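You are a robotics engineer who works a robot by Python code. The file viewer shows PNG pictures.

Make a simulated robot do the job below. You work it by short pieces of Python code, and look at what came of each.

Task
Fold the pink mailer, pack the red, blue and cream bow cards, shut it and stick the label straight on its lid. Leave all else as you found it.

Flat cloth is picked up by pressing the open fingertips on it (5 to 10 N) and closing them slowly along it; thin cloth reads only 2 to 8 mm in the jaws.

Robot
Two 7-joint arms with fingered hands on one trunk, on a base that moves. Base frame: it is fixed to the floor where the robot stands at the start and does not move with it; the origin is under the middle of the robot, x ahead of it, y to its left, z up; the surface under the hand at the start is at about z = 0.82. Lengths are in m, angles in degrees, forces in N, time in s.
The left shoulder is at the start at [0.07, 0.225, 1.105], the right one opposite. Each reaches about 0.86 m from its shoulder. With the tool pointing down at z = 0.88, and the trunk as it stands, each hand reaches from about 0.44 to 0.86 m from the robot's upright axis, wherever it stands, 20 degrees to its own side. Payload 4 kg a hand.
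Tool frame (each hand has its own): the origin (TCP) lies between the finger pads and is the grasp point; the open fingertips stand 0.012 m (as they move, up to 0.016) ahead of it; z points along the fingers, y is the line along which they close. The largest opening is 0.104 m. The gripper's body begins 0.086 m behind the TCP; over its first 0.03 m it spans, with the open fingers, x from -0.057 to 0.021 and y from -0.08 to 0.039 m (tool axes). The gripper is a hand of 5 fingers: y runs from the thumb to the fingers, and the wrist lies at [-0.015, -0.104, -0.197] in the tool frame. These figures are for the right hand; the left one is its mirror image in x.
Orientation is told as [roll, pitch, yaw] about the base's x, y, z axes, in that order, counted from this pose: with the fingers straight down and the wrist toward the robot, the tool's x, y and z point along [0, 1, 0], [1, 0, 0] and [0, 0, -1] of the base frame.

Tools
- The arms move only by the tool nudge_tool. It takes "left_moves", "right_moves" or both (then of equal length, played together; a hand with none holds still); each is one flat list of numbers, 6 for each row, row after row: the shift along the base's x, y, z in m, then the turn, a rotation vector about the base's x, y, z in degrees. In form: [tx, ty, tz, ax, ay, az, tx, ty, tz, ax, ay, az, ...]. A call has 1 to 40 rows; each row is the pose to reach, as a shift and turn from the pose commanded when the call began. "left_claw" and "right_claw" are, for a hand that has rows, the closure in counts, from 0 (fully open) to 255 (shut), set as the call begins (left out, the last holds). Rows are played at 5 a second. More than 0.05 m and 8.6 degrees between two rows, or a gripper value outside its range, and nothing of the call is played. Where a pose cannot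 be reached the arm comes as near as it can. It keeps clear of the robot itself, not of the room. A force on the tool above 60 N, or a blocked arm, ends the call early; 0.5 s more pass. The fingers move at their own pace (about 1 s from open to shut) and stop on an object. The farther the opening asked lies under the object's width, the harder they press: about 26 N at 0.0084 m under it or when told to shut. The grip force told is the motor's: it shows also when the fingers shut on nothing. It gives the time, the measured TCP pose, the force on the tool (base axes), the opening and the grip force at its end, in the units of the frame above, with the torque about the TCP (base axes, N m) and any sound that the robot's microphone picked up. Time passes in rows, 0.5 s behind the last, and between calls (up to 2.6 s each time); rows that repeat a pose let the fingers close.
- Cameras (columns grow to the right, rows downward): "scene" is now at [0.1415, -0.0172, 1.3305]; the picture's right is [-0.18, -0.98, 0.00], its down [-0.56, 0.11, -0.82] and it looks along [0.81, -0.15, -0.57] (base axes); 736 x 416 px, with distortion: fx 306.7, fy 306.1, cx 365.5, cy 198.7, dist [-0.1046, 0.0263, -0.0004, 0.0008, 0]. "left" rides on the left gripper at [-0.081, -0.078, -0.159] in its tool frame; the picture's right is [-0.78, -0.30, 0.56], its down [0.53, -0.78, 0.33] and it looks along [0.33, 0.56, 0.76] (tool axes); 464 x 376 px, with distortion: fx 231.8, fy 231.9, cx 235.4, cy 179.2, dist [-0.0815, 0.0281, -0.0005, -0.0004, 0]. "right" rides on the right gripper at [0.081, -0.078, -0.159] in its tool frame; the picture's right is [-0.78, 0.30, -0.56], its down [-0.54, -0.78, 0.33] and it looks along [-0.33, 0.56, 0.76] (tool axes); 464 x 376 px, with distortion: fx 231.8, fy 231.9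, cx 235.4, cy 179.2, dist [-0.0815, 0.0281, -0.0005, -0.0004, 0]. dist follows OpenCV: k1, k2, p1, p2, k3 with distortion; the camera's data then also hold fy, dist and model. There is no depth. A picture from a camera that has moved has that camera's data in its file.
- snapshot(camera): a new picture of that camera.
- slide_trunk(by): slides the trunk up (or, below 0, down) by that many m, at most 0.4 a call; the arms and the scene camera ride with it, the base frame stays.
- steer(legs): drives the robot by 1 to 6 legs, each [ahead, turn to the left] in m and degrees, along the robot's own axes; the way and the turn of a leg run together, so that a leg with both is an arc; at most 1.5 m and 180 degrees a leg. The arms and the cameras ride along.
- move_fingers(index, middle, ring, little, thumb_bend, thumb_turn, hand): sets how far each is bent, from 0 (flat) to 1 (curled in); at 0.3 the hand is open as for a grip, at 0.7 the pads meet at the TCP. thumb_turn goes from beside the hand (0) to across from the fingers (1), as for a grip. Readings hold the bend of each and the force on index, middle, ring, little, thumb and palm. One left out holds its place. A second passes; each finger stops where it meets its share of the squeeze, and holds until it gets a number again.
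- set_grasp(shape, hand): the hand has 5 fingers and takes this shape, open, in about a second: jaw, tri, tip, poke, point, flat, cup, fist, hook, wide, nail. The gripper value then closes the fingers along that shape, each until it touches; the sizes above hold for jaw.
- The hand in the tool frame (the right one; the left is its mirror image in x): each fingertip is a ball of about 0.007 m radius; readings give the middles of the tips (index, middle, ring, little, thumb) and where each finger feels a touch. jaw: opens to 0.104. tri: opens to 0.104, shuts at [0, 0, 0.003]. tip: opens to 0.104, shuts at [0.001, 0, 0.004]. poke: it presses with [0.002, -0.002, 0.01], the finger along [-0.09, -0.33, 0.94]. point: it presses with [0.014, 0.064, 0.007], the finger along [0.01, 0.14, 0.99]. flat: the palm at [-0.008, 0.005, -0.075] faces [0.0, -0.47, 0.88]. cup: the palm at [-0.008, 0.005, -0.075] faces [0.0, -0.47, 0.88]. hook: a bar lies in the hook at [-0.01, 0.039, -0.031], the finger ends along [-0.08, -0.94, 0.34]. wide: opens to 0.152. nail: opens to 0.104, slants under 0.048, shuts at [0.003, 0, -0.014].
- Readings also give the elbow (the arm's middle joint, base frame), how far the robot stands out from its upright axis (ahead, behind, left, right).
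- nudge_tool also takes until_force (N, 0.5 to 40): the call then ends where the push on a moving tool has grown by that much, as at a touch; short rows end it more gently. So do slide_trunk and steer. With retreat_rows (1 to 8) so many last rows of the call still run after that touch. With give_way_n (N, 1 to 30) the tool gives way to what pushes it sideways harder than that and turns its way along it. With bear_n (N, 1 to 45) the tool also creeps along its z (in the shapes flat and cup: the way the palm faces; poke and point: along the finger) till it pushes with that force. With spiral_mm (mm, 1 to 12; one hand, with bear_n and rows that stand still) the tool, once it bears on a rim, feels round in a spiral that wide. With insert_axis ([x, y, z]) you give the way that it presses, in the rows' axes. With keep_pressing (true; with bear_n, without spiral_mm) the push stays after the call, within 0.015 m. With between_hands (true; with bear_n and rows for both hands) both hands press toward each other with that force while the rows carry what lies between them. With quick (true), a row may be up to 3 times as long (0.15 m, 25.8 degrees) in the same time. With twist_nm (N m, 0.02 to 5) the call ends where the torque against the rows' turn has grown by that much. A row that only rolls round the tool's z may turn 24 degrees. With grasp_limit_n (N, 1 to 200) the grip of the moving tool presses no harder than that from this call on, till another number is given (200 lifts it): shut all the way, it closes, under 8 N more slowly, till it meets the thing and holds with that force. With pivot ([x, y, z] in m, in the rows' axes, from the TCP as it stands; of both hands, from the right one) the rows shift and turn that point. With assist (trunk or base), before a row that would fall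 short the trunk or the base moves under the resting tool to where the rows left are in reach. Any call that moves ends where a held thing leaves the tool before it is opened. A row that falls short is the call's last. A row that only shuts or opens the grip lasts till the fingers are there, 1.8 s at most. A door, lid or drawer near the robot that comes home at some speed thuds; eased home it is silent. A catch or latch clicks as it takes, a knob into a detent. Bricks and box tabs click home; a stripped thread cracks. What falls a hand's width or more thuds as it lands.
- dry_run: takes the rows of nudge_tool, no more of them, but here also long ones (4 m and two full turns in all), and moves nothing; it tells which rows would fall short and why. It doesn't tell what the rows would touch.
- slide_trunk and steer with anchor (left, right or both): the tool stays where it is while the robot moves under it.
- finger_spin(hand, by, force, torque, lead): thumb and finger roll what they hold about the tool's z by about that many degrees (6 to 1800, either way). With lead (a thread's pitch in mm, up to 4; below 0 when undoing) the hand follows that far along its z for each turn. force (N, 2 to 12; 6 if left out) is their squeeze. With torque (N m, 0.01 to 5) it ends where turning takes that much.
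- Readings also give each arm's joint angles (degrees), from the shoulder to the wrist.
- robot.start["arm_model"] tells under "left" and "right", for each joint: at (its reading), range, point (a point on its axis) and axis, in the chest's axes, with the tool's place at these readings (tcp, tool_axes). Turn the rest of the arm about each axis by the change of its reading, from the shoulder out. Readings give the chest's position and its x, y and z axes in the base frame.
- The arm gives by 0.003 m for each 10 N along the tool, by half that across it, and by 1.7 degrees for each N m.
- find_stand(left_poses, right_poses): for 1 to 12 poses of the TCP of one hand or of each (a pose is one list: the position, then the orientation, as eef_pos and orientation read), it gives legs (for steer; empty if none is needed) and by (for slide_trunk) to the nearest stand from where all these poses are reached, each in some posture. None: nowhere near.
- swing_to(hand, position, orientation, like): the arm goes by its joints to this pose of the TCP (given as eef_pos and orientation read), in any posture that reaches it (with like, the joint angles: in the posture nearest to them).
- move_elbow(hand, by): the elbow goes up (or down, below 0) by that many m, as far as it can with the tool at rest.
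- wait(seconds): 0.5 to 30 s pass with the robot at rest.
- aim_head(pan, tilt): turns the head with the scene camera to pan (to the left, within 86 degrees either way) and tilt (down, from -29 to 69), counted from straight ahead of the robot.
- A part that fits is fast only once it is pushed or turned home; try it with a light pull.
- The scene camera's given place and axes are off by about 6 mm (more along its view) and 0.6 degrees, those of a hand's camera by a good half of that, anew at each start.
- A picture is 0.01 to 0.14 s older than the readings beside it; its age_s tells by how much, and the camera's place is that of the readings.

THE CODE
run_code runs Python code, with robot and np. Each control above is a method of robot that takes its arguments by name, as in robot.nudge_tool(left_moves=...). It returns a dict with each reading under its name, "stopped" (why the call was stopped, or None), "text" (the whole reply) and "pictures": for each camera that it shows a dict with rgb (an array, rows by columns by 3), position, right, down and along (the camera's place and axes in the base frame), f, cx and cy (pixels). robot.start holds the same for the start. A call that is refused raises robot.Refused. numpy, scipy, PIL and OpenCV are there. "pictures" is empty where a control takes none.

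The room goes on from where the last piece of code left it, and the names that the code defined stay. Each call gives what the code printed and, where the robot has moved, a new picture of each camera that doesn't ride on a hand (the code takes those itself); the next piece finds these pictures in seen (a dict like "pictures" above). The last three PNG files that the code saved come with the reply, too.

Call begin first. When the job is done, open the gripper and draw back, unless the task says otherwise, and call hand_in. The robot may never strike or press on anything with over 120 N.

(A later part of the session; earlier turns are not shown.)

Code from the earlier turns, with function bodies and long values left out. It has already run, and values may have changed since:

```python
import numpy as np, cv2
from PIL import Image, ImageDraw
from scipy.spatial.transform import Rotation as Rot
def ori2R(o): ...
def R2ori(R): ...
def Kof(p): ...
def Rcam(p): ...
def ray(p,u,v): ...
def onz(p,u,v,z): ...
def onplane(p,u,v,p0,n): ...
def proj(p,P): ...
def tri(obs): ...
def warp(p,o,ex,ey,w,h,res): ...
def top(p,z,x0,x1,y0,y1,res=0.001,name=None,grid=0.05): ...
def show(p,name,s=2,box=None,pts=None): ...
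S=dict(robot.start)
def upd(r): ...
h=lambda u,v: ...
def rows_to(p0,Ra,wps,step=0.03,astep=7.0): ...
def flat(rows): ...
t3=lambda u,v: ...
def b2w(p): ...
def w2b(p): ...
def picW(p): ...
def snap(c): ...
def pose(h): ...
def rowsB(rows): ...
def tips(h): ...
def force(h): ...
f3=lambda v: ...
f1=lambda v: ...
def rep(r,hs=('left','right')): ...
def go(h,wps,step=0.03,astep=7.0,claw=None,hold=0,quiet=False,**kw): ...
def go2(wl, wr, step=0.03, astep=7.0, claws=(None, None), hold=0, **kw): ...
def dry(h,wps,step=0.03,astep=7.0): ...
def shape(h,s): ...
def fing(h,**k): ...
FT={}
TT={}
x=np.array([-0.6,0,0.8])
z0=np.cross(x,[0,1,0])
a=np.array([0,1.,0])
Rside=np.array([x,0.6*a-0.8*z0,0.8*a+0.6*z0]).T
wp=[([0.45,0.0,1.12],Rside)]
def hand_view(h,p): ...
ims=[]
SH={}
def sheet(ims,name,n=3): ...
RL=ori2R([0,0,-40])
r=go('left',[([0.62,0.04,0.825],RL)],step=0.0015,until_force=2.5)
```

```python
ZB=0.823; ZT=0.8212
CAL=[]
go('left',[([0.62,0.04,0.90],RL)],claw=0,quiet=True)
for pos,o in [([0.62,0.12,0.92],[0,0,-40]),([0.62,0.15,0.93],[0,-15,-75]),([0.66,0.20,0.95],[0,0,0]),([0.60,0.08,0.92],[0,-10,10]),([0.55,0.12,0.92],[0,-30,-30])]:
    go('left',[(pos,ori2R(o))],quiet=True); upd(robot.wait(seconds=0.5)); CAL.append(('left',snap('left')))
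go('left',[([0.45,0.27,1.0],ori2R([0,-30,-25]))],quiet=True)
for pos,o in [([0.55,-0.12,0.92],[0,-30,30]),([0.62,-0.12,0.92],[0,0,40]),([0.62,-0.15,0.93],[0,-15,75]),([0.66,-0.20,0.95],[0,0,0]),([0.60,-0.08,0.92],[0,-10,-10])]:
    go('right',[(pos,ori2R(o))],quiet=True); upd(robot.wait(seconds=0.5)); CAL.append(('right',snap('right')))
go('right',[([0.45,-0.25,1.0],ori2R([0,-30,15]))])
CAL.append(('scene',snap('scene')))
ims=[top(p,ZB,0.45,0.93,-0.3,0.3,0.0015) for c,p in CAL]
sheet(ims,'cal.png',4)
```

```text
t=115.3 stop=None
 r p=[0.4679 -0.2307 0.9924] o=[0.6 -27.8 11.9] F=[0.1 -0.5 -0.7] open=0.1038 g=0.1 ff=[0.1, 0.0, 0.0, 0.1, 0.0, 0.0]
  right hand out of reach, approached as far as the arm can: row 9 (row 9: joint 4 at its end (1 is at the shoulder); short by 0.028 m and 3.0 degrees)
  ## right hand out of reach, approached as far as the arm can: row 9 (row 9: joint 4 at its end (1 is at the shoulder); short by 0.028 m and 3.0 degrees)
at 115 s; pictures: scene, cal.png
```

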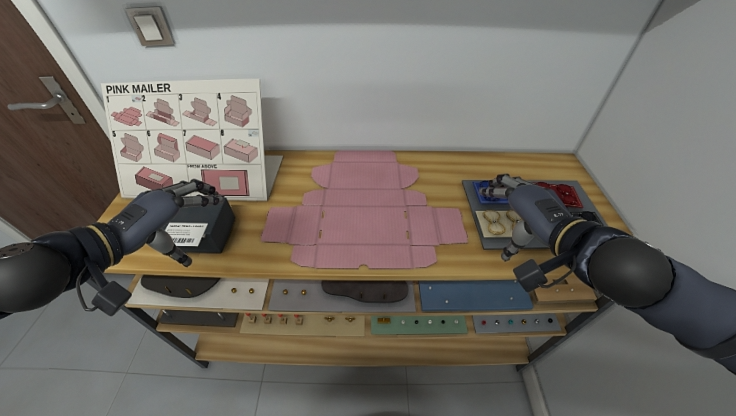

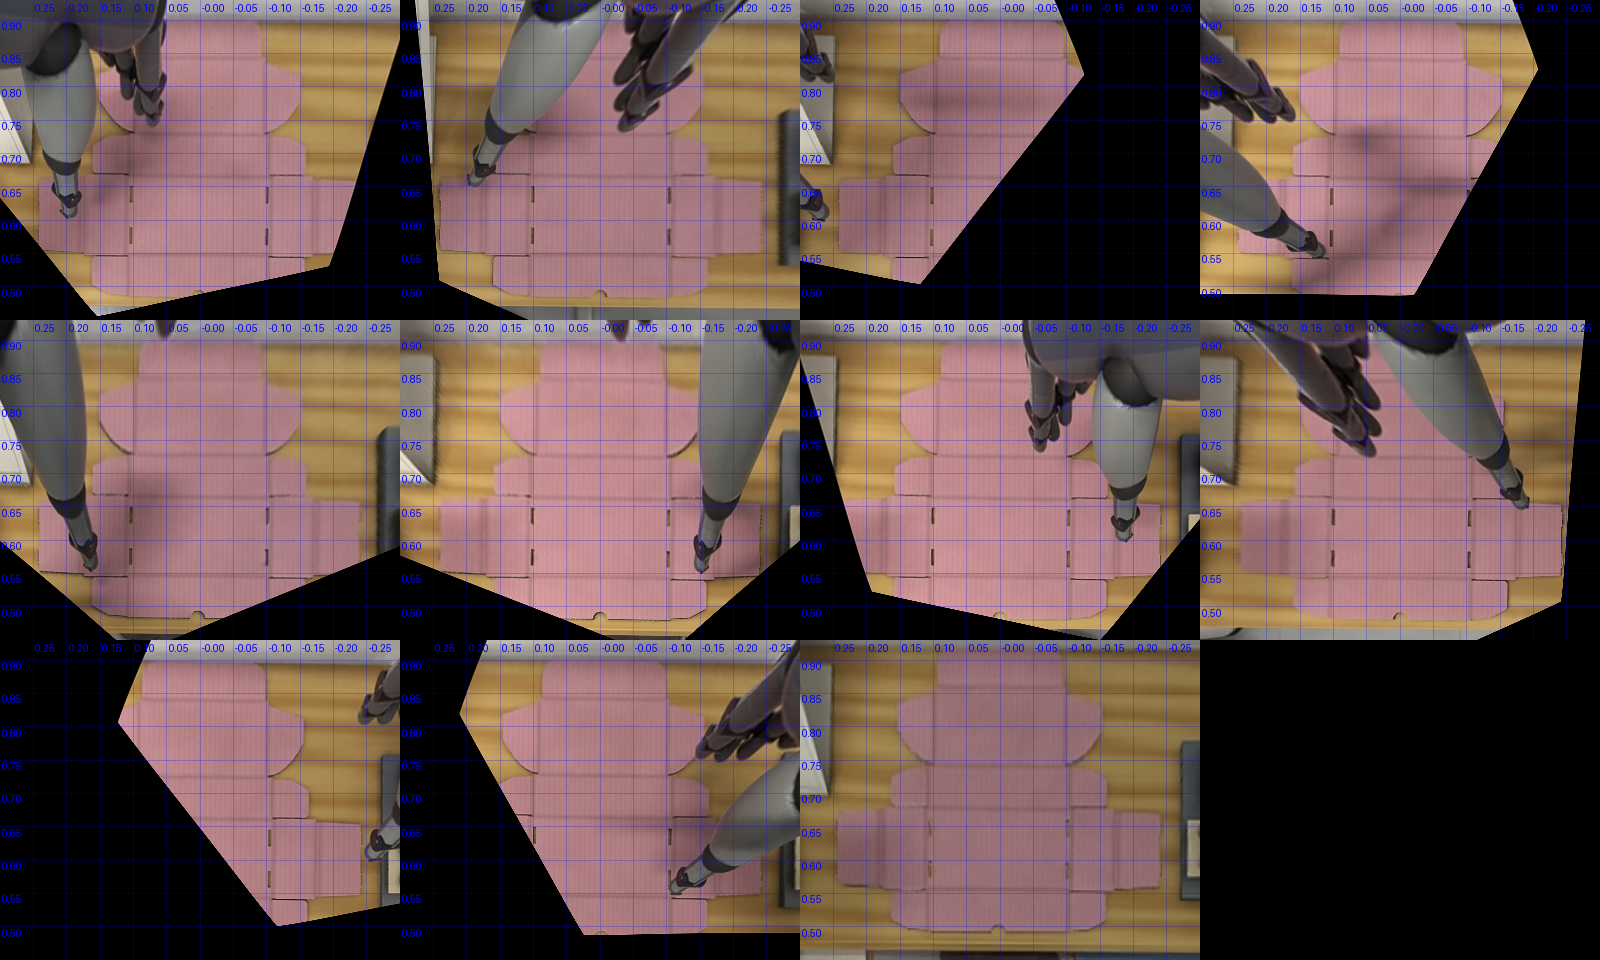

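```python
from scipy.optimize import least_squares
FE=np.array([(0.642,0.104),(0.579,0.104),(0.641,-0.099),(0.578,-0.099),(0.495,0.003),(0.556,0.24),(0.665,0.238),(0.553,-0.235),(0.66,-0.236),(0.505,0.16),(0.503,-0.155),(0.548,0.16),(0.546,-0.155),(0.672,0.16),(0.67,-0.156),(0.736,0.10),(0.734,-0.10),(0.843,0.097),(0.84,-0.095),(0.823,0.152),(0.82,-0.15),(0.715,0.16),(0.713,-0.156)])
COR={'left':np.zeros(6),'right':np.zeros(6),'scene':np.zeros(6)}
def corr(p,c):
    R=Rcam(p); q=dict(p); q['position']=p['position']+R@c[:3]; R2=R@Rot.from_rotvec(c[3:]).as_matrix()
    q['right'],q['down'],q['along']=R2.T; return q
def patch(p,f,half,res=0.0005):
    im=warp(p,[f[0]+half,f[1]+half,ZB],[0,-1,0],[-1,0,0],2*half+res/2,2*half+res/2,res).astype(np.float32)
    ok=(im.sum(2)>0).all()
    ch=(im[...,2]-im[...,1]*0.9)/(im.sum(2)+20)
    grey=((im[...,0]-np.minimum(im[...,1],im[...,2]))/(im[...,0]+5)<0.12).mean()
    return cv2.GaussianBlur(ch,(0,0),1.5),ok and grey<0.03
for it in range(3):
    pics=[corr(p,COR[c]) for c,p in CAL]; obs=[]
    for j,f in enumerate(FE):
        cand=[(np.linalg.norm(p['position']-[*f,ZB]),i) for i,p in enumerate(pics) if patch(p,f,0.02)[1]]
        if len(cand)<3: continue
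        i0=min(cand)[1]; T=patch(pics[i0],f,0.016)[0]
        for _,i in cand:
            m=0.016 if it==0 else 0.005
            I=patch(pics[i],f,0.016+m)[0]; res_=cv2.matchTemplate(I,T,cv2.TM_CCOEFF_NORMED)
            _,mx,_,loc=cv2.minMaxLoc(res_)
            if mx<0.7: continue
            P=[f[0]+m-loc[1]*0.0005,f[1]+m-loc[0]*0.0005,ZB]; obs.append((i,j,proj(pics[i],P)[0]))
    names=['left','right','scene']
    def fun(x):
        cs={n:x[6*k:6*k+6] for k,n in enumerate(names)}; F=x[18:].reshape(-1,2)
        ps=[corr(p,cs[c]) for c,p in CAL]; allp=[proj(p,np.c_[F,np.full(len(F),ZB)]) for p in ps]
        r=[allp[i][j]-uv for i,j,uv in obs]
        pri=np.concatenate([np.r_[cs[n][:3]/(0.004 if n!='scene' else 0.008),cs[n][3:]/(0.006 if n!='scene' else 0.01)] for n in names])*0.5
        return np.r_[np.ravel(r),pri,(F-FE).ravel()*1]
    x0=np.r_[np.concatenate([COR[n] for n in names]),FE.ravel()]
    sol=least_squares(fun,x0,loss='soft_l1',f_scale=0.7,x_scale=0.01)
    for k,n in enumerate(names): COR[n]=sol.x[6*k:6*k+6]
    rr=fun(sol.x)[:2*len(obs)]; print(len(obs),'rms',np.sqrt((rr**2).mean()),np.median(abs(rr)))
for n in names: print(n,COR[n][:3]*1000,np.degrees(COR[n][3:]))
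def snap(c): return corr(picW(robot.snapshot(camera=c)['pictures'][c]),COR[c])
pics=[corr(p,COR[c]) for c,p in CAL]
A=np.array([np.array(top(p,ZB,0.45,0.93,-0.3,0.3,0.0004,grid=0)) for p in pics[:-1]]).astype(float)
bad=(A.sum(3)==0)|((A[...,0]-np.minimum(A[...,1],A[...,2]))/(A[...,0]+5)<0.14)
A[bad]=np.nan; M=np.nan_to_num(np.nanmedian(A,0)).astype(np.uint8)
im=Image.fromarray(M); d=ImageDraw.Draw(im,'RGBA')
for x in np.arange(0.45,0.93,0.05): v=(0.93-x)/0.0004; d.line([(0,v),(1500,v)],fill=(0,0,255,60)); d.text((2,v),'%.2f'%x)
for y in np.arange(-0.3,0.3,0.05): u=(0.3-y)/0.0004; d.line([(u,0),(u,1200)],fill=(0,0,255,60)); d.text((u,2),'%.2f'%y)
im.save('mosaic.png')
```

```text
148 rms 0.4515419884968609 0.2675479317849465
150 rms 0.4346651139785769 0.2672197738963433
150 rms 0.4239422841349458 0.24187176678783828
left [ 1.26357646 -1.74806641 -0.56177898] [0.28884934 0.28197426 0.42807224]
right [ 0.33070044 -2.14259022 -2.17763003] [-0.52203569  0.18818749  0.07016976]
scene [-2.49502211 -0.20690544 -2.42036633] [-0.74697353  0.52790428  0.40205845]
code16:42: RuntimeWarning: All-NaN slice encountered
  A[bad]=np.nan; M=np.nan_to_num(np.nanmedian(A,0)).astype(np.uint8)
at 115 s; pictures: mosaic.png
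```

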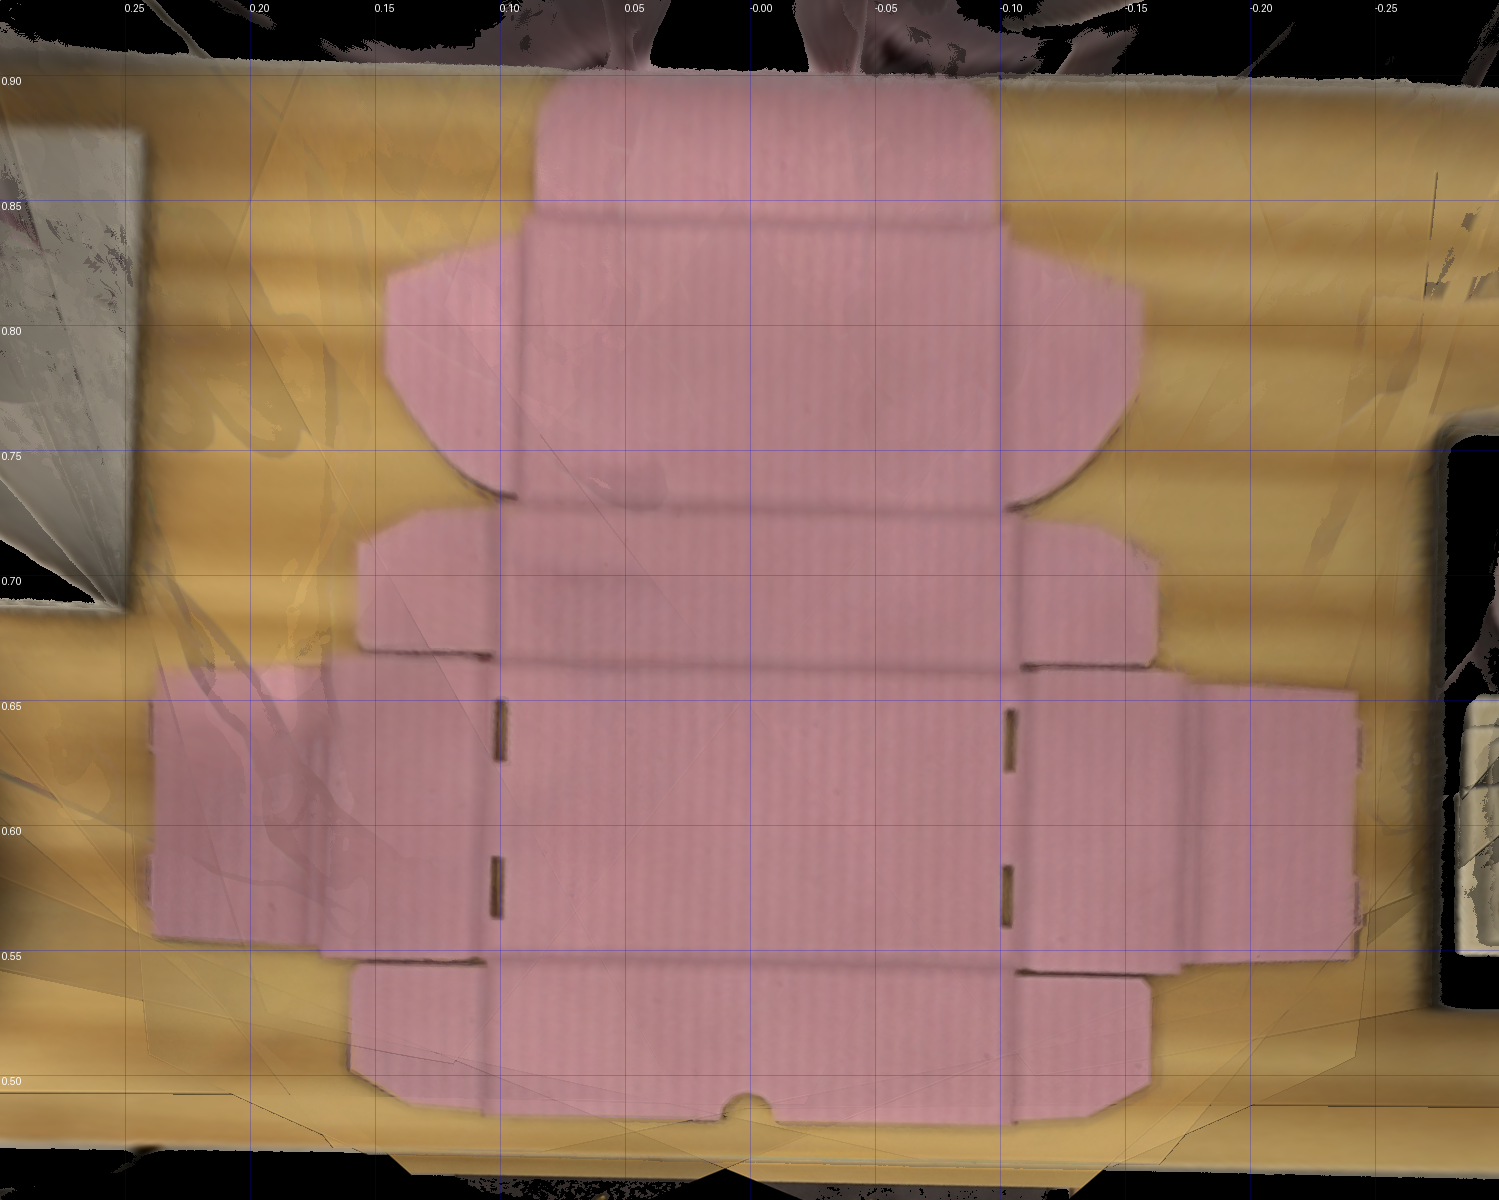

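```python
c_b=w2b([0.6044,-0.0014,ZB])
YAW0=-11.1; RW=Rot.from_euler('z',YAW0,degrees=True).as_matrix()
c0=b2w(c_b); print(c0)
src4=r'''
HD=0.0592; HW=0.1056
def Rax(a,deg): return Rot.from_rotvec(np.array(a,float)*np.radians(deg)).as_matrix()
def panels(B):
    # B: dict x,y,yaw and fold angles; returns name->polygon (W frame)
    g=lambda k:B.get(k,0.0); out={}
    R0_=Rax([0,0,1],g('yaw'))@Rax([0,1,0],g('pitch'))@Rax([1,0,0],g('roll')); T0=(np.array([B['x'],B['y'],B.get('z',ZB)]),R0_)
    def ch(T,o,ax,a): return (T[0]+T[1]@np.array(o,float),T[1]@Rax(ax,a))
    def put(n,T,pts): out[n]=np.array([T[0]+T[1]@np.array([u,v,0.]) for u,v in pts]); out['T'+n]=T
    put('base',T0,[(-HD,-.109),(-HD,.109),(HD,.109),(HD,-.109)])
    Tf=ch(T0,[-HD,0,0],[0,1,0],g('F')); put('F',Tf,[(0,-HW),(-.0636,-HW),(-.0636,-.0105),(-.053,0),(-.0636,.0105),(-.0636,HW),(0,HW)])
    Tb=ch(T0,[HD,0,0],[0,-1,0],g('K')); put('K',Tb,[(0,-HW),(.0616,-HW),(.0616,HW),(0,HW)])
    Tl=ch(Tb,[.0616,0,0],[0,-1,0],g('L')); put('L',Tl,[(0,-.097),(.116,-.097),(.116,.097),(0,.097)])
    Tt=ch(Tl,[.116,0,0],[0,-1,0],g('T')); put('T',Tt,[(0,-.092),(.042,-.092),(.058,-.078),(.058,.078),(.042,.092),(0,.092)])
    for s,n in((1,'l'),(-1,'r')):
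        put('EF'+n,ch(Tf,[0,s*HW,0],[s,0,0],g('EF'+n)),[(-.003,0),(-.003,s*.054),(-.046,s*.054),(-.059,s*.029),(-.061,0)])
        put('EK'+n,ch(Tb,[0,s*HW,0],[s,0,0],g('EK'+n)),[(.003,0),(.003,s*.054),(.046,s*.054),(.059,s*.029),(.060,0)])
        put('W'+n,ch(Tl,[0,s*.097,0],[s,0,0],g('W'+n)),[(.004,0),(.010,s*.015),(.027,s*.036),(.054,s*.054),(.091,s*.054),(.109,0)])
        To=ch(T0,[0,s*.109,0],[s,0,0],g('S'+n)); put('S'+n,To,[(-.0605,0),(-.0605,s*.063),(.0605,s*.063),(.0605,0)])
        Tg=ch(To,[0,s*.063,0],[s,0,0],g('I'+n)/2); put('G'+n,Tg,[(-.056,0),(-.056,s*.007),(.056,s*.007),(.056,0)])
        put('I'+n,ch(Tg,[0,s*.007,0],[s,0,0],g('I'+n)/2),[(-.056,0),(-.054,s*.0615),(.054,s*.0615),(.056,0)])
    return out
def overlay(p,B,name=None,s=3,box=None,only=None,pts=None,margin=25):
    P=panels(B); allq=np.vstack([proj(p,v) for k,v in P.items() if isinstance(v,np.ndarray)])
    H,W=p['rgb'].shape[:2]
    if box=='auto':
        ok=allq[:,0]>-5000; lo=np.maximum(allq[ok].min(0)-margin,0); hi=np.minimum(allq[ok].max(0)+margin,[W,H]); box=(int(lo[0]),int(lo[1]),int(hi[0]),int(hi[1]))
    if box is None: box=(0,0,W,H)
    im=Image.fromarray(p['rgb']).crop(box); im=im.resize((int(im.width*s),int(im.height*s)),Image.LANCZOS); d=ImageDraw.Draw(im,'RGBA')
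    tr=lambda q:[((u+.5-box[0])*s,(v+.5-box[1])*s) for u,v in q]
    for k,v in P.items():
        if not isinstance(v,np.ndarray) or (only is not None and k not in only): continue
        vv=np.vstack([v,v[:1]]); vv=np.vstack([np.linspace(a,b,5) for a,b in zip(vv[:-1],vv[1:])]); q=proj(p,vv)
        if (q[:,0]>-3000).all() and abs(q).max()<1500: d.line(tr(q),fill=(0,255,255,150),width=1)
    if pts is not None:
        for u,v in tr(proj(p,pts)): d.ellipse([u-2,v-2,u+2,v+2],fill=(0,255,0))
    if name: im.save(name)
    return im
'''
open('boxm.py','w').write(src4); exec(src4)
B=dict(x=c0[0],y=c0[1],yaw=0)
overlay(snap('scene'),B,'ov.png',5,'auto')
RL=ori2R([0,0,-60])
go('left',[([0.56,0.12,0.93],ori2R([0,-15,-45])),([B['x']+0.0,B['y']+0.035,0.842],RL)],claw=120)
r=go('left',[(pose('left')[0],RL)],hold=4,bear_n=5); print(tips('left'))
p0=pose('left')[0]
r=go('left',[(p0+[-0.05,0,0],RL)],step=0.005,hold=2,bear_n=5,keep_pressing=True)
B['x']-=0.05
overlay(snap('scene'),B,'ov2.png',5,'auto')
```

```text
[0.60431549 0.01020319 0.823     ]
t=118.3 stop=None
 l p=[0.6018 0.0481 0.8426] o=[0.1 -0.1 -59.9] F=[0.0 0.3 0.0] open=0.0548 g=0.1 ff=[0.0, 0.1, 0.0, 0.0, 0.0, 0.0]
t=119.6 stop=None
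 l p=[0.6016 0.0465 0.8344] o=[0.1 -0.1 -60.0] F=[1.5 -0.9 3.8] open=0.0551 g=0.1 ff=[0.3, 0.2, 0.1, 0.0, 3.2, 0.0]
  left_mean force: [0.26, -0.04, 0.85]
  left_touch: [[-0.0098, 0.0372, 0.0122], None, None, None, [-0.0041, -0.0403, 0.0123]]
  right_mean force: [-0.02, -0.07, -0.09]
[[0.61409965 0.0138614  0.83065063]
 [0.62750625 0.02264079 0.83057698]
 [0.64153585 0.02832504 0.83510681]
 [0.65668441 0.03524678 0.84663854]
 [0.58310063 0.07794976 0.83153578]]
t=122.5 stop=None
 l p=[0.5522 0.0465 0.8338] o=[0.3 -0.2 -60.0] F=[2.0 -0.2 7.4] open=0.0543 g=0.1 ff=[0.0, 1.1, 0.0, 0.0, 5.9, 0.0]
  left_mean force: [1.82, -0.64, 5.45]
  left_still pressing with: 5
  left_touch: [None, [0.0062, 0.0335, 0.0122], None, None, [-0.0026, -0.0392, 0.0122]]
  right_mean force: [-0.31, -0.08, 0.37]
at 122 s; pictures: scene, ov.png, ov2.png
```

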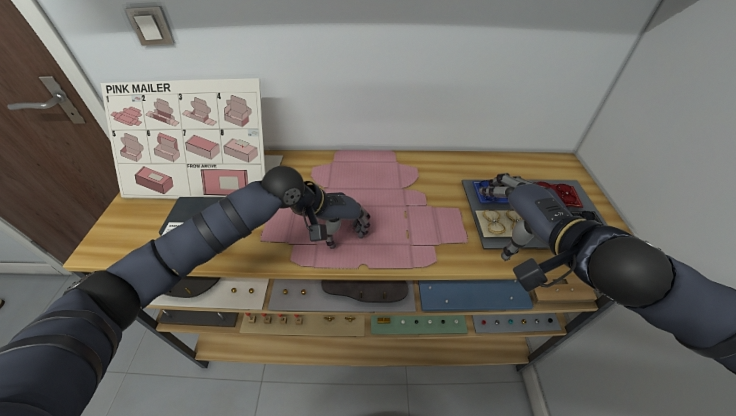

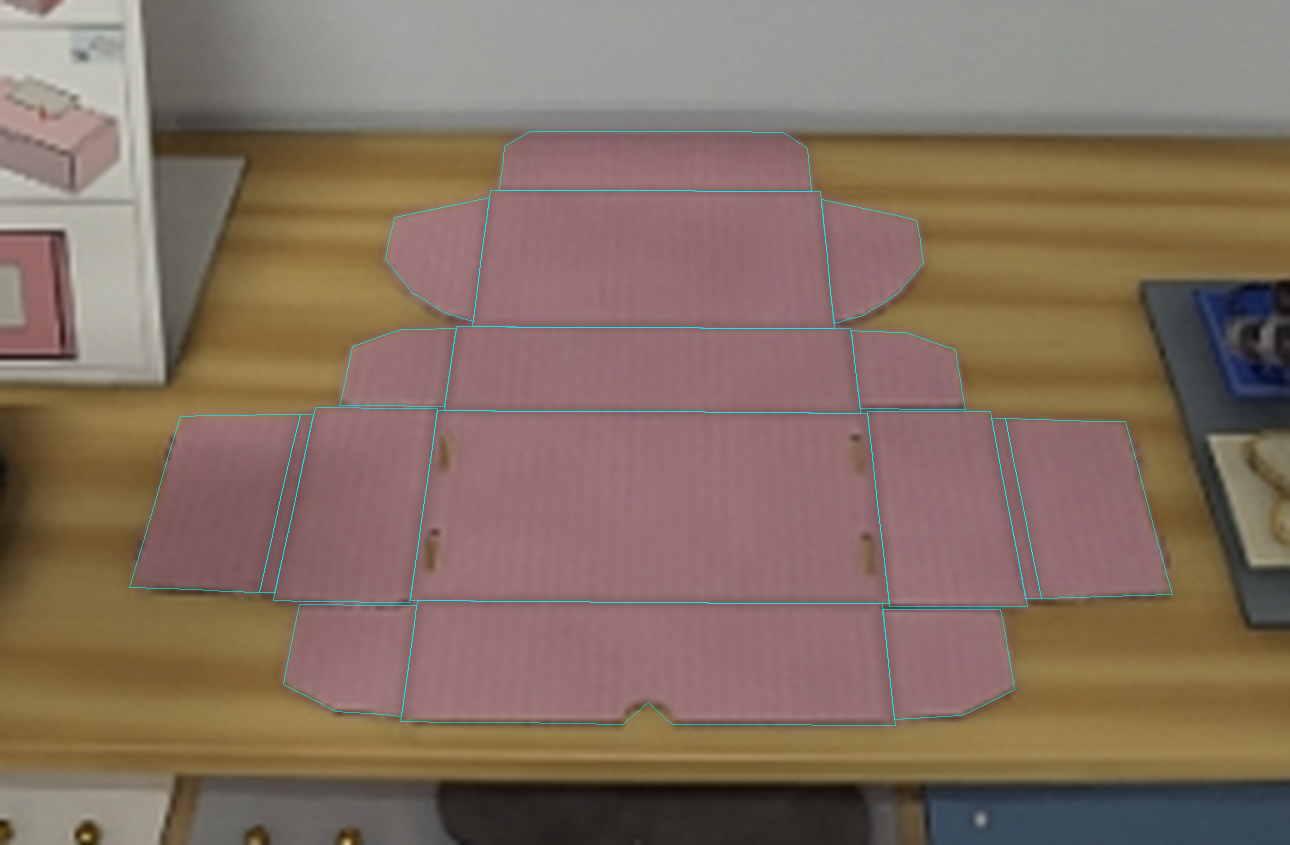

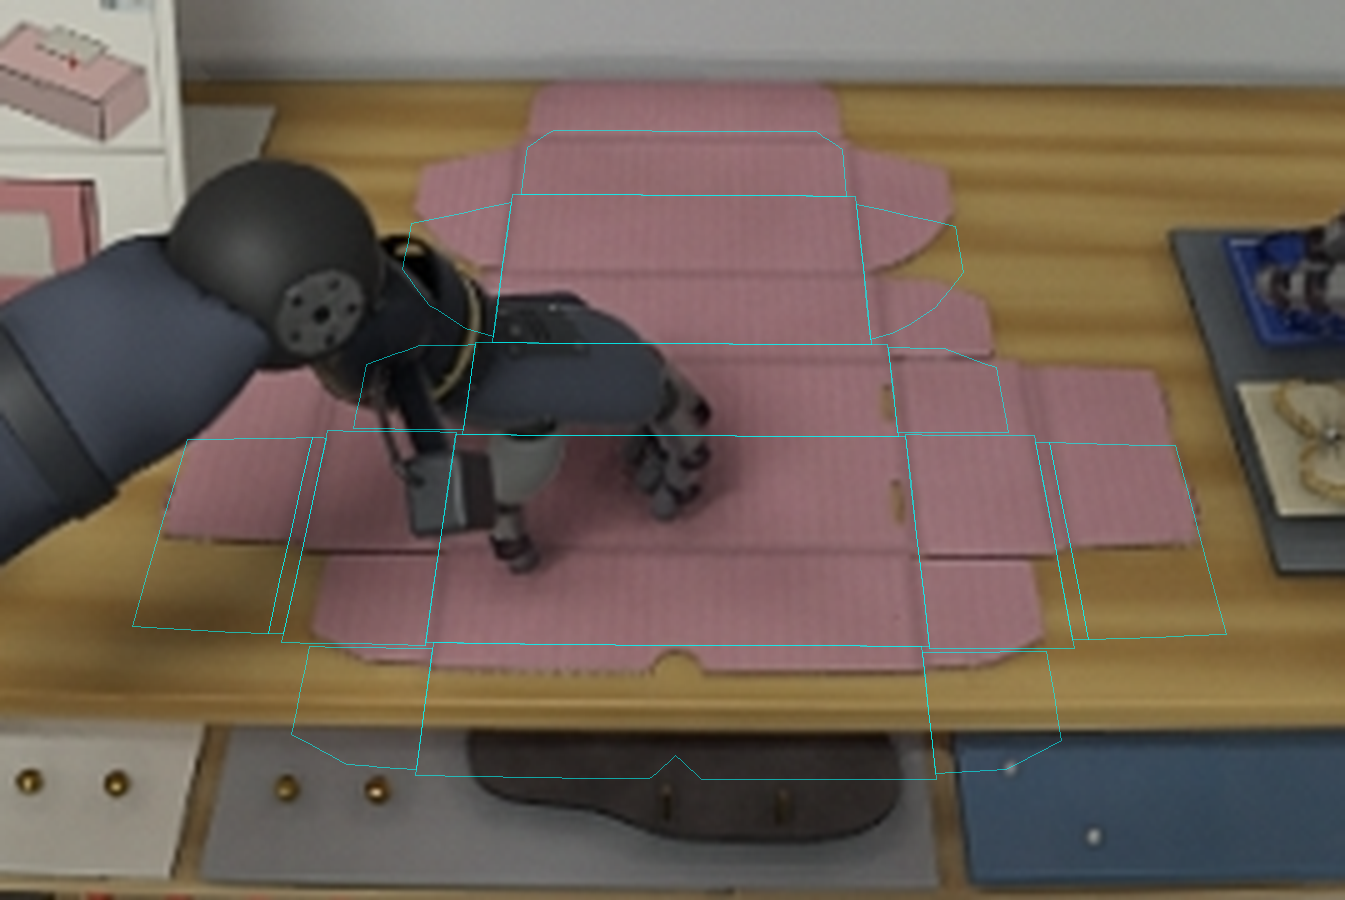

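```python
B['x']+=0.05
p0=pose('left')[0]
go('left',[(p0+[0,0,0.05],RL)],quiet=True)
fing('left',index=0.22,middle=0.22,ring=0.2,little=0.1,thumb_turn=0.0,thumb_bend=0.6); upd(robot.wait(seconds=1))
print(S['left_fingertips'])
def tcp_for(h,P,R,i=None,tip=None):
    t=np.array(S[h+'_fingertips'][i]) if tip is None else np.array(tip)
    return np.array(P,float)-R@t
RL=ori2R([0,-20,-45])
tg=tcp_for('left',[0.64,0.02,ZB+0.007+0.012],RL,1)
go('left',[(tg+[0,0,0.03],RL),(tg,RL)]); print(tips('left'))
r=go('left',[(tg,RL)],hold=8,bear_n=5,insert_axis=[0,0,-1]); print(tips('left'))
```

```text
[[-0.0082, 0.0701, -0.0026], [0.011, 0.0723, 0.0023], [0.0286, 0.074, -0.005], [0.0479, 0.0676, -0.0254], [-0.0588, -0.0205, -0.0129]]
t=127.1 stop=None
 l p=[0.5819 0.0619 0.8179] o=[0.2 -19.7 -45.3] F=[0.3 0.2 0.4] open=0.1099 g=0.0 ff=[0.1, 0.0, 0.0, 0.0, 0.1, 0.0]
[[0.6218492  0.00981198 0.84395124]
 [0.63811147 0.02069886 0.84014277]
 [0.64998367 0.03368682 0.84764636]
 [0.65782438 0.05634654 0.87070065]
 [0.5011988  0.00791211 0.87310138]]
t=129.4 stop=None
 l p=[0.5832 0.0602 0.8033] o=[-0.1 -20.5 -44.7] F=[0.7 0.5 3.4] open=0.1132 g=1.3 ff=[0.1, 3.1, 0.0, 0.0, 0.0, 0.0]
  left_mean force: [0.07, 0.06, 0.73]
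  left_touch: [None, [0.0108, 0.0717, 0.0054], None, None, None]
  right_mean force: [0.28, 0.07, 0.02]
[[0.62347515 0.00884208 0.83029829]
 [0.64090498 0.01873722 0.82834197]
 [0.65137811 0.0330083  0.83385194]
 [0.65887405 0.0560406  0.85665028]
 [0.50266672 0.00447229 0.87156967]]
at 129 s; pictures: scene
```

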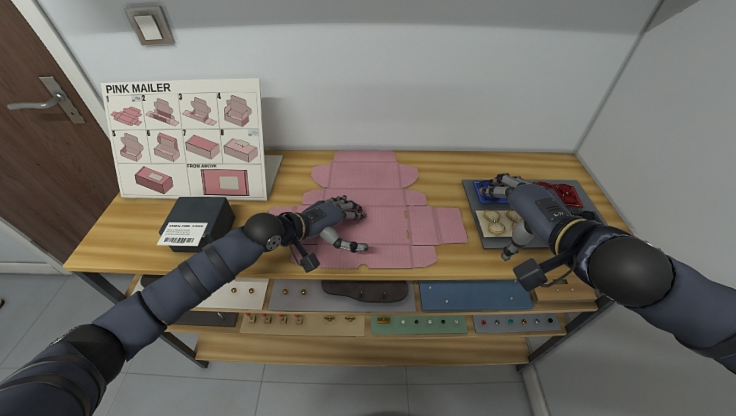

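```python
p0=pose('left')[0]
r=go('left',[(p0+[-0.05,0,0],RL)],step=0.005,hold=2,bear_n=5,insert_axis=[0,0,-1]); print(tips('left'))
B['x']-=0.05
overlay(snap('scene'),B,'ov2.png',5,'auto')
```

```text
t=132.4 stop=None
 l p=[0.5352 0.0610 0.8037] o=[0.3 -20.8 -44.8] F=[1.2 1.2 7.6] open=0.114 g=3.6 ff=[0.7, 6.4, 0.0, 0.0, 0.1, 0.0]
  left_mean force: [1.83, 0.17, 5.84]
  left_touch: [[-0.007, 0.0664, 0.0042], [0.0099, 0.0722, 0.0071], None, None, None]
  right_mean force: [0.16, 0.08, 0.14]
[[0.57498681 0.01170344 0.82886425]
 [0.59082198 0.0193969  0.82763616]
 [0.60309526 0.03379207 0.83479197]
 [0.61038472 0.0568079  0.85767374]
 [0.45375555 0.00516056 0.87252958]]
at 132 s; pictures: scene, ov2.png
```

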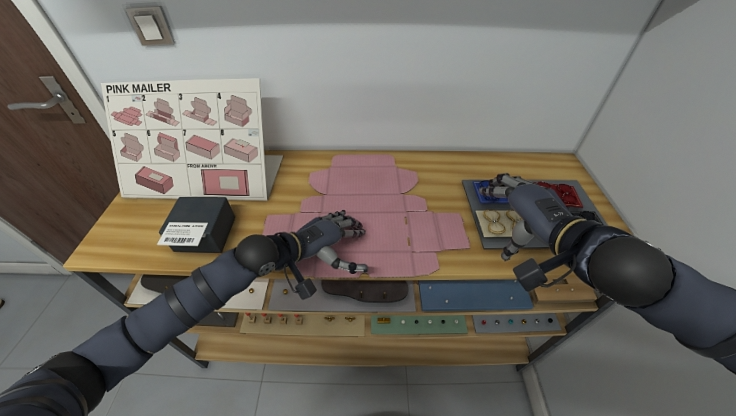

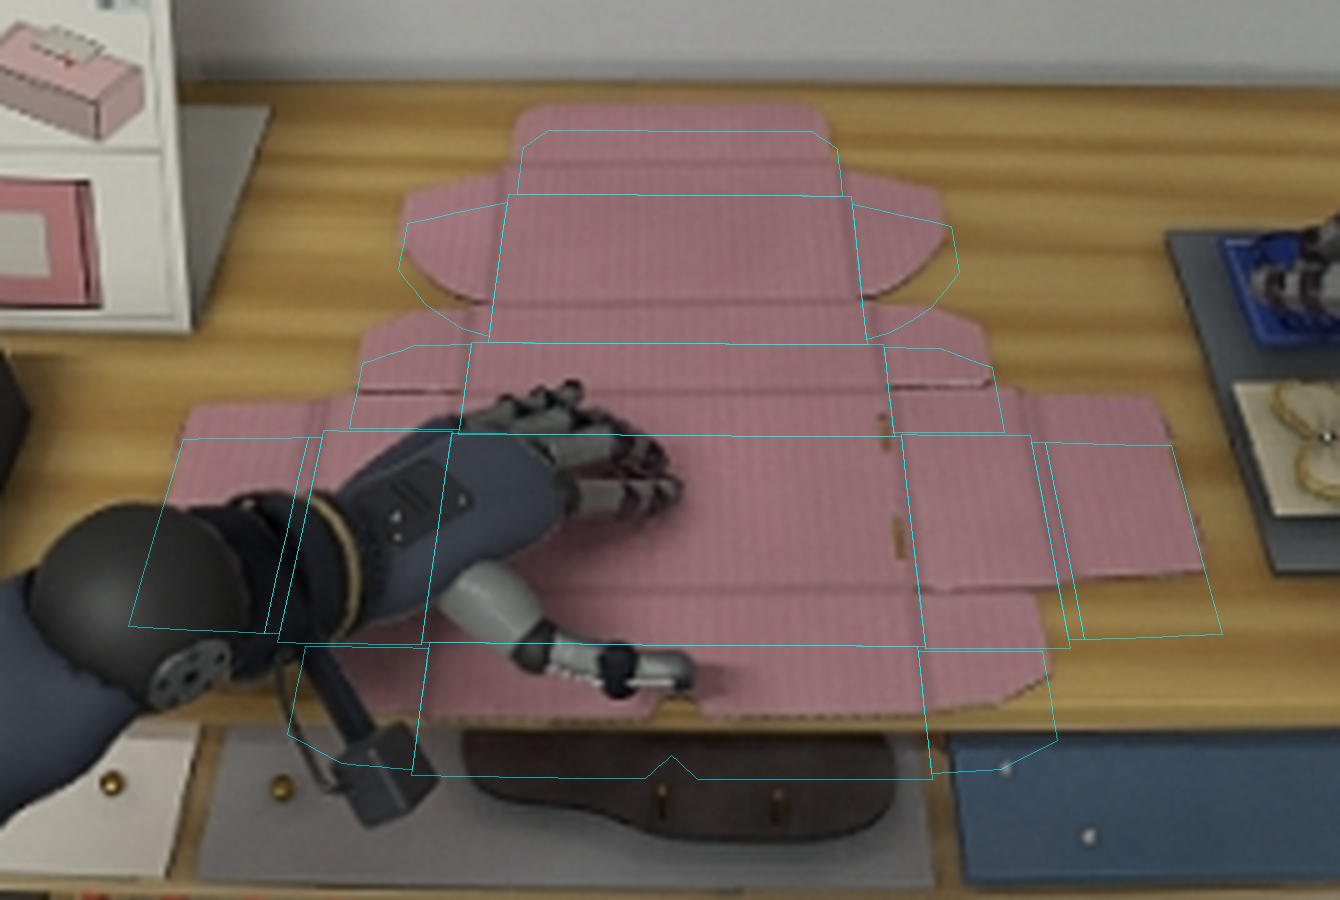

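```python
src5=r'''
from scipy.optimize import minimize
def masks(p):
    a=p['rgb'].astype(np.float32); a=cv2.GaussianBlur(a,(0,0),0.6); R,G,Bc=a[...,0],a[...,1],a[...,2]
    sat=(R-G)/(R+5); bg=(Bc-G)/(R+5)
    pink=np.clip((bg+0.20)/0.20,0,1)*(sat>0.1)*(R>50)
    wood=((R-Bc)/(R+5)>0.35)&(R>70)&(sat<0.35)
    known=((sat>0.14)&(R>60)&(bg<0.15))|wood
    return pink.astype(np.float32),cv2.erode(known.astype(np.uint8),np.ones((3,3)))
def sil(p,B,ss=3):
    H,W=p['rgb'].shape[:2]; m=np.zeros((H*ss,W*ss),np.uint8)
    for k,v in panels(B).items():
        if not isinstance(v,np.ndarray): continue
        vv=np.vstack([v,v[:1]]); vv=np.vstack([np.linspace(a,b,3,endpoint=False) for a,b in zip(vv[:-1],vv[1:])]); q=proj(p,vv)
        if abs(q).max()>2500: continue
        cv2.fillPoly(m,[np.round(((q+.5)*ss-.5)*16).astype(np.int32)],255,shift=4)
    return cv2.resize(m,(W,H),interpolation=cv2.INTER_AREA).astype(np.float32)/255
def fitB(ps,B,keys=('x','y','yaw'),wide=1.0):
    if isinstance(ps,dict): ps=[ps]
    ms=[masks(p) for p in ps]; sc=np.array([0.004 if k in('x','y','z') else (1.5 if k=='yaw' else 6) for k in keys])*wide
    x0=np.array([B.get(k,0.) for k in keys])
    def cost(u):
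        b=dict(B); b.update(zip(keys,x0+u*sc))
        return sum((((sil(p,b)-m)**2)*kn).sum() for p,(m,kn) in zip(ps,ms))
    n=len(keys); r=minimize(cost,np.zeros(n),method='Nelder-Mead',options=dict(initial_simplex=np.vstack([np.zeros(n),np.eye(n)]),xatol=0.02,fatol=0.3,maxfev=120*n))
    b=dict(B); b.update(zip(keys,[float(v) for v in x0+r.x*sc])); print('fit',{k:round(b[k],4) for k in keys},'cost',round(r.fun)); return b
'''
open('fit.py','w').write(src5); exec(src5)
B['x']+=0.027; B=fitB(snap('scene'),B)
p0=pose('left')[0]
go('left',[(p0+[0,0,0.012],RL)],quiet=True)
RL=ori2R([0,-25,-45])
tg=tcp_for('left',[B['x']+0.035,B['y'],ZB+0.007+0.004],RL,1)
go('left',[(tg+[0,0,0.01],RL),(tg,RL)],quiet=True); print(tips('left'))
r=go('left',[(tg,RL)],hold=8,bear_n=2.5,insert_axis=[0,0,-1]); print(tips('left'))
p0=pose('left')[0]
r=go('left',[(p0+[-0.03,0,0],RL)],step=0.004,hold=1,bear_n=2.5,insert_axis=[0,0,-1]); print(tips('left'))
B['x']-=0.025; pS=snap('scene'); B=fitB(pS,B,wide=2)
overlay(pS,B,'ov2.png',5,'auto')
```

```text
fit {'x': 0.5823, 'y': 0.0105, 'yaw': 1.2933} cost 4196
[[ 0.6038846  -0.00223058  0.83822538]
 [ 0.62114121  0.00832572  0.83501391]
 [ 0.63193451  0.02161535  0.84137398]
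 [ 0.63851747  0.04576512  0.86328044]
 [ 0.48163999 -0.0031182   0.87264932]]
t=136.5 stop=None
 l p=[0.5640 0.0447 0.7974] o=[0.3 -25.2 -44.9] F=[0.0 -0.2 2.2] open=0.1137 g=1.5 ff=[0.0, 1.9, 0.0, 0.0, 0.0, 0.0]
  left_mean force: [0.09, -0.03, 0.58]
  left_touch: [None, [0.0109, 0.0715, 0.0061], None, None, None]
  right_mean force: [0.11, -0.02, 0.11]
[[ 0.60228801 -0.00484568  0.83010416]
 [ 0.61850222  0.00598879  0.8278208 ]
 [ 0.63008528  0.01925119  0.83356724]
 [ 0.63619449  0.04347041  0.85553419]
 [ 0.4792153  -0.00735897  0.8643359 ]]
t=138.8 stop=None
 l p=[0.5342 0.0456 0.7978] o=[-0.4 -25.1 -45.0] F=[-0.6 -0.3 0.6] open=0.1133 g=0.9 ff=[0.1, 1.6, 0.1, 0.0, 0.0, 0.1]
  left_touch: [None, [0.0057, 0.0703, 0.0049], None, None, None]
[[ 0.5724135  -0.00402113  0.83048534]
 [ 0.58516505  0.00314157  0.82935679]
 [ 0.60040682  0.01990369  0.83353768]
 [ 0.60688219  0.04422339  0.85528766]
 [ 0.44969644 -0.0050943   0.86441442]]
fit {'x': 0.5697, 'y': 0.008, 'yaw': 1.453} cost 4152
at 139 s; pictures: scene, ov2.png
```

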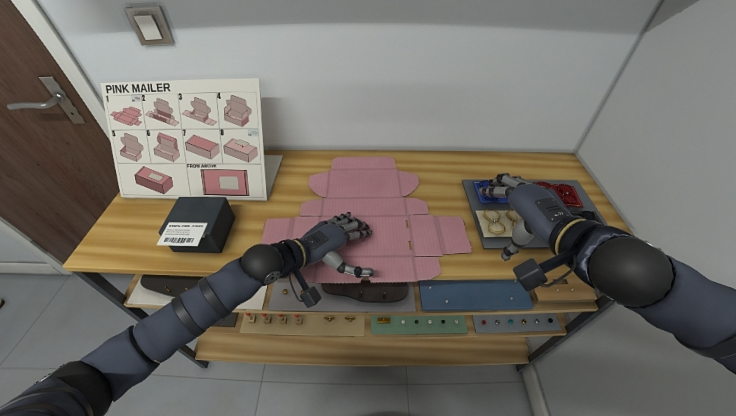

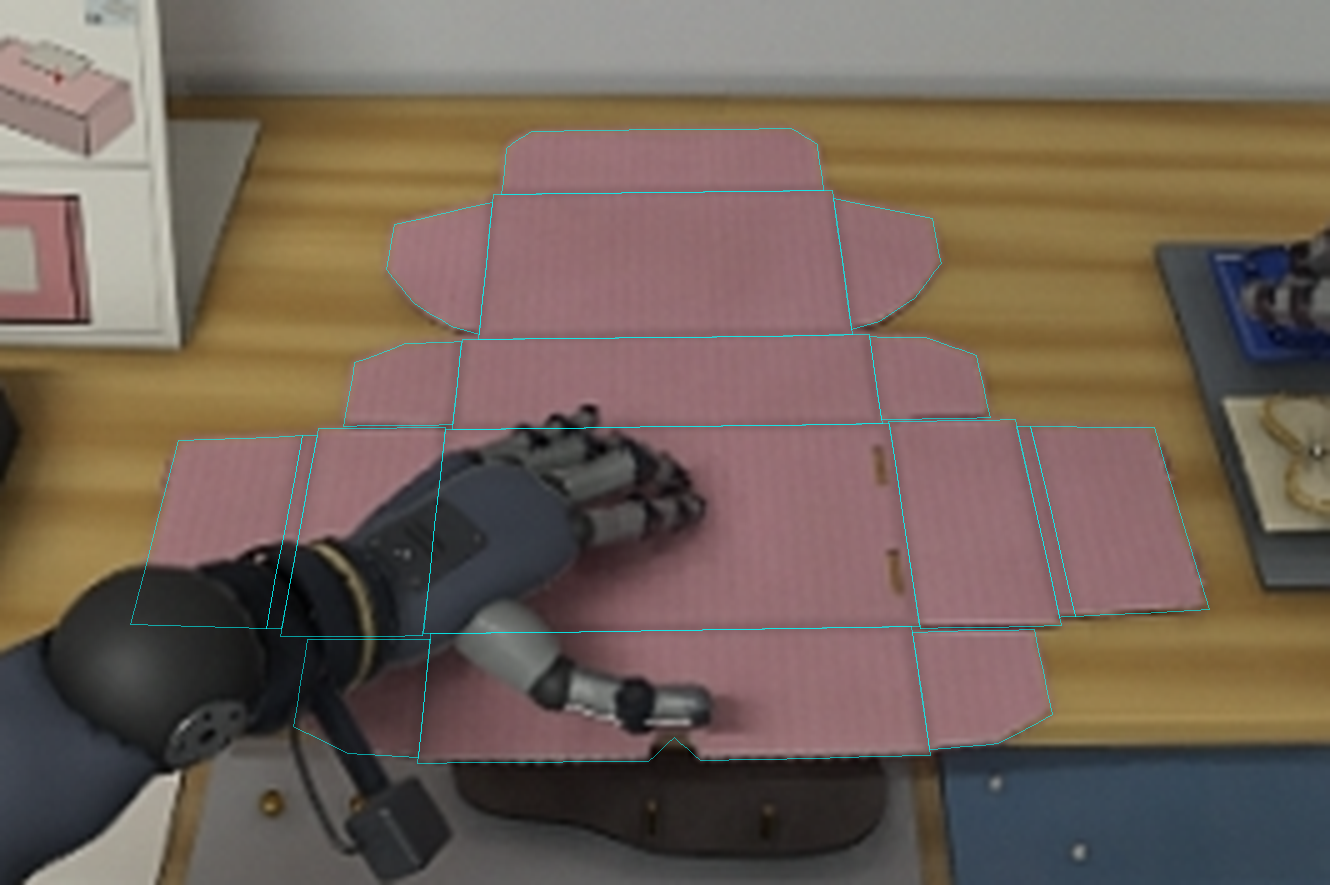

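```python
p0=pose('left')[0]
r=go('left',[(p0+[-0.03,0,0],RL)],step=0.005,hold=1,bear_n=4,insert_axis=[0,0,-1]); print(tips('left'))
B['x']-=0.015; pS=snap('scene'); B=fitB(pS,B,wide=2)
p0=pose('left')[0]
go('left',[(p0+[0,0,0.04],RL),(p0+[0.02,0.02,0.09],ori2R([0,0,-60]))],quiet=True)
shape('left','jaw')
RL=ori2R([0,0,-75])
go('left',[([B['x']+0.005,B['y']+0.04,0.87],RL),([B['x']+0.005,B['y']+0.04,0.838],RL)],claw=130)
r=go('left',[(pose('left')[0],RL)],hold=8,bear_n=8,keep_pressing=True); print(tips('left'))
shape('right','flat'); upd(robot.wait(seconds=1)); print(S['right_fingertips'])
pS=snap('scene'); B=fitB(pS,B); overlay(pS,B,'ov2.png',5,'auto')
```

```text
t=140.7 stop=None
 l p=[0.5048 0.0440 0.7970] o=[0.2 -25.4 -45.1] F=[1.6 -1.0 4.0] open=0.1132 g=1.4 ff=[0.0, 3.1, 0.0, 0.0, 0.0, 0.1]
  left_touch: [None, [0.0154, 0.0718, 0.0061], None, None, None]
[[ 0.54406799 -0.00848394  0.8321065 ]
 [ 0.56296383  0.00615368  0.82818385]
 [ 0.57065864  0.01837747  0.83334803]
 [ 0.57684091  0.04264925  0.85523639]
 [ 0.41970435 -0.00712078  0.86258037]]
fit {'x': 0.5651, 'y': 0.011, 'yaw': 1.2658} cost 4150
t=145.0 stop=None
 l p=[0.5698 0.0521 0.8377] o=[-0.1 0.0 -74.9] F=[-0.3 -0.3 -0.3] open=0.0494 g=0.1 ff=[0.1, 0.0, 0.0, 0.1, 0.0, 0.0]
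t=147.2 stop=None
 l p=[0.5707 0.0517 0.8347] o=[-0.1 -0.3 -75.0] F=[0.3 0.2 8.8] open=0.0513 g=0.2 ff=[3.9, 0.5, 0.0, 0.0, 4.4, 0.0]
  left_mean force: [-0.31, 0.31, 7.33]
  left_still pressing with: 8
  left_touch: [[-0.01, 0.0334, 0.0121], [0.0072, 0.0311, 0.0122], None, None, [-0.0038, -0.0382, 0.013]]
  right_mean force: [0.13, 0.06, -0.07]
[[0.57356763 0.0190491  0.83127912]
 [0.59005402 0.02243119 0.83125504]
 [0.6062052  0.02708991 0.83502409]
 [0.6211639  0.02929897 0.84690715]
 [0.56188113 0.08507316 0.83091924]]
[[0.0109, 0.0936, -0.0209], [-0.0114, 0.1056, -0.0198], [-0.0329, 0.0969, -0.0237], [-0.0536, 0.073, -0.0331], [0.042, 0.0564, -0.0465]]
fit {'x': 0.5644, 'y': 0.0102, 'yaw': 1.2145} cost 3940
at 149 s; pictures: scene, ov2.png
```

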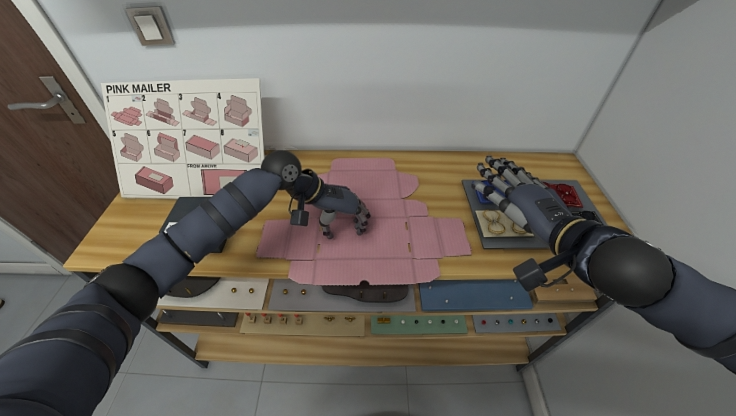

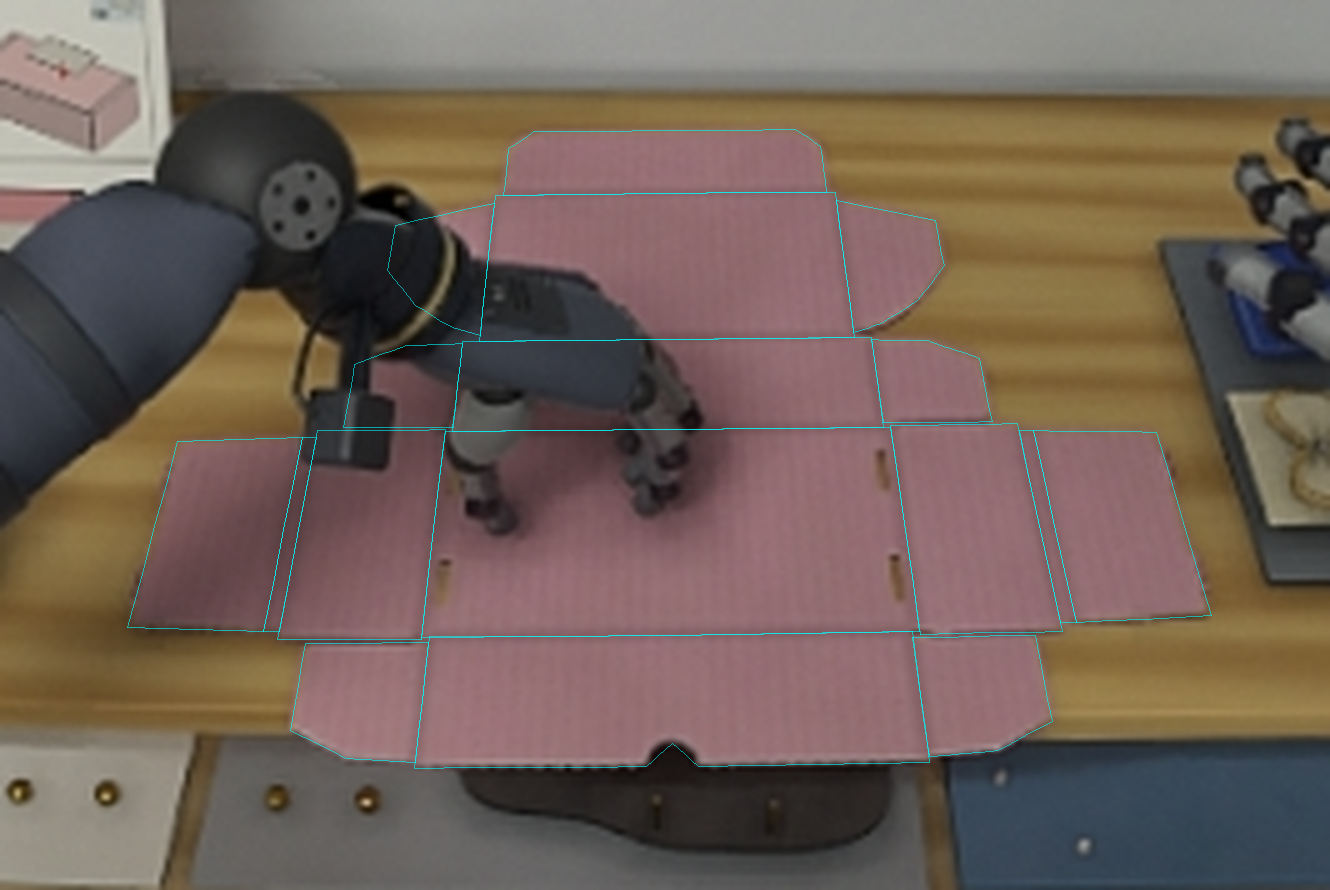

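```python
def Bpt(B,x,y,z=0): return np.array([B['x'],B['y'],ZB])+Rax([0,0,1],B['yaw'])@np.array([x,y,z])
RR=ori2R([0,-28,28])
tipM=np.array(S['right_fingertips'][1])
def fw(th,s=0.051,y=-0.05,n=0.009):
    t=np.radians(th); return Bpt(B,-HD-s*np.cos(t)-n*np.sin(t),y,s*np.sin(t)-n*np.cos(t))
P0=fw(0)+[0,0,-0.012]; print(P0)
wp=[(tcp_for('right',[0.41,-0.12,0.92],RR,tip=tipM),RR),(tcp_for('right',[0.41,-0.06,P0[2]],RR,tip=tipM),RR),(tcp_for('right',P0,RR,tip=tipM),RR)]
print(dry('right',wp)); print(S['right_joint angles'])
```

```text
[ 0.45528344 -0.04209922  0.802     ]
right hand would fall short: row 1, 2, 3, 4, 5, 6, 7, 8, 9, 10, 11 (row 1: joint 4 at its end (1 is at the shoulder); short by 0.024 m and 2.0 degrees; another posture of the arm reaches the last pose; with assist the robot looks for a place from which the rows are in reach)
[10.6, 68.9, -19.6, 144.0, 21.7, -57.6, 55.8]
at 149 s; pictures: scene
```

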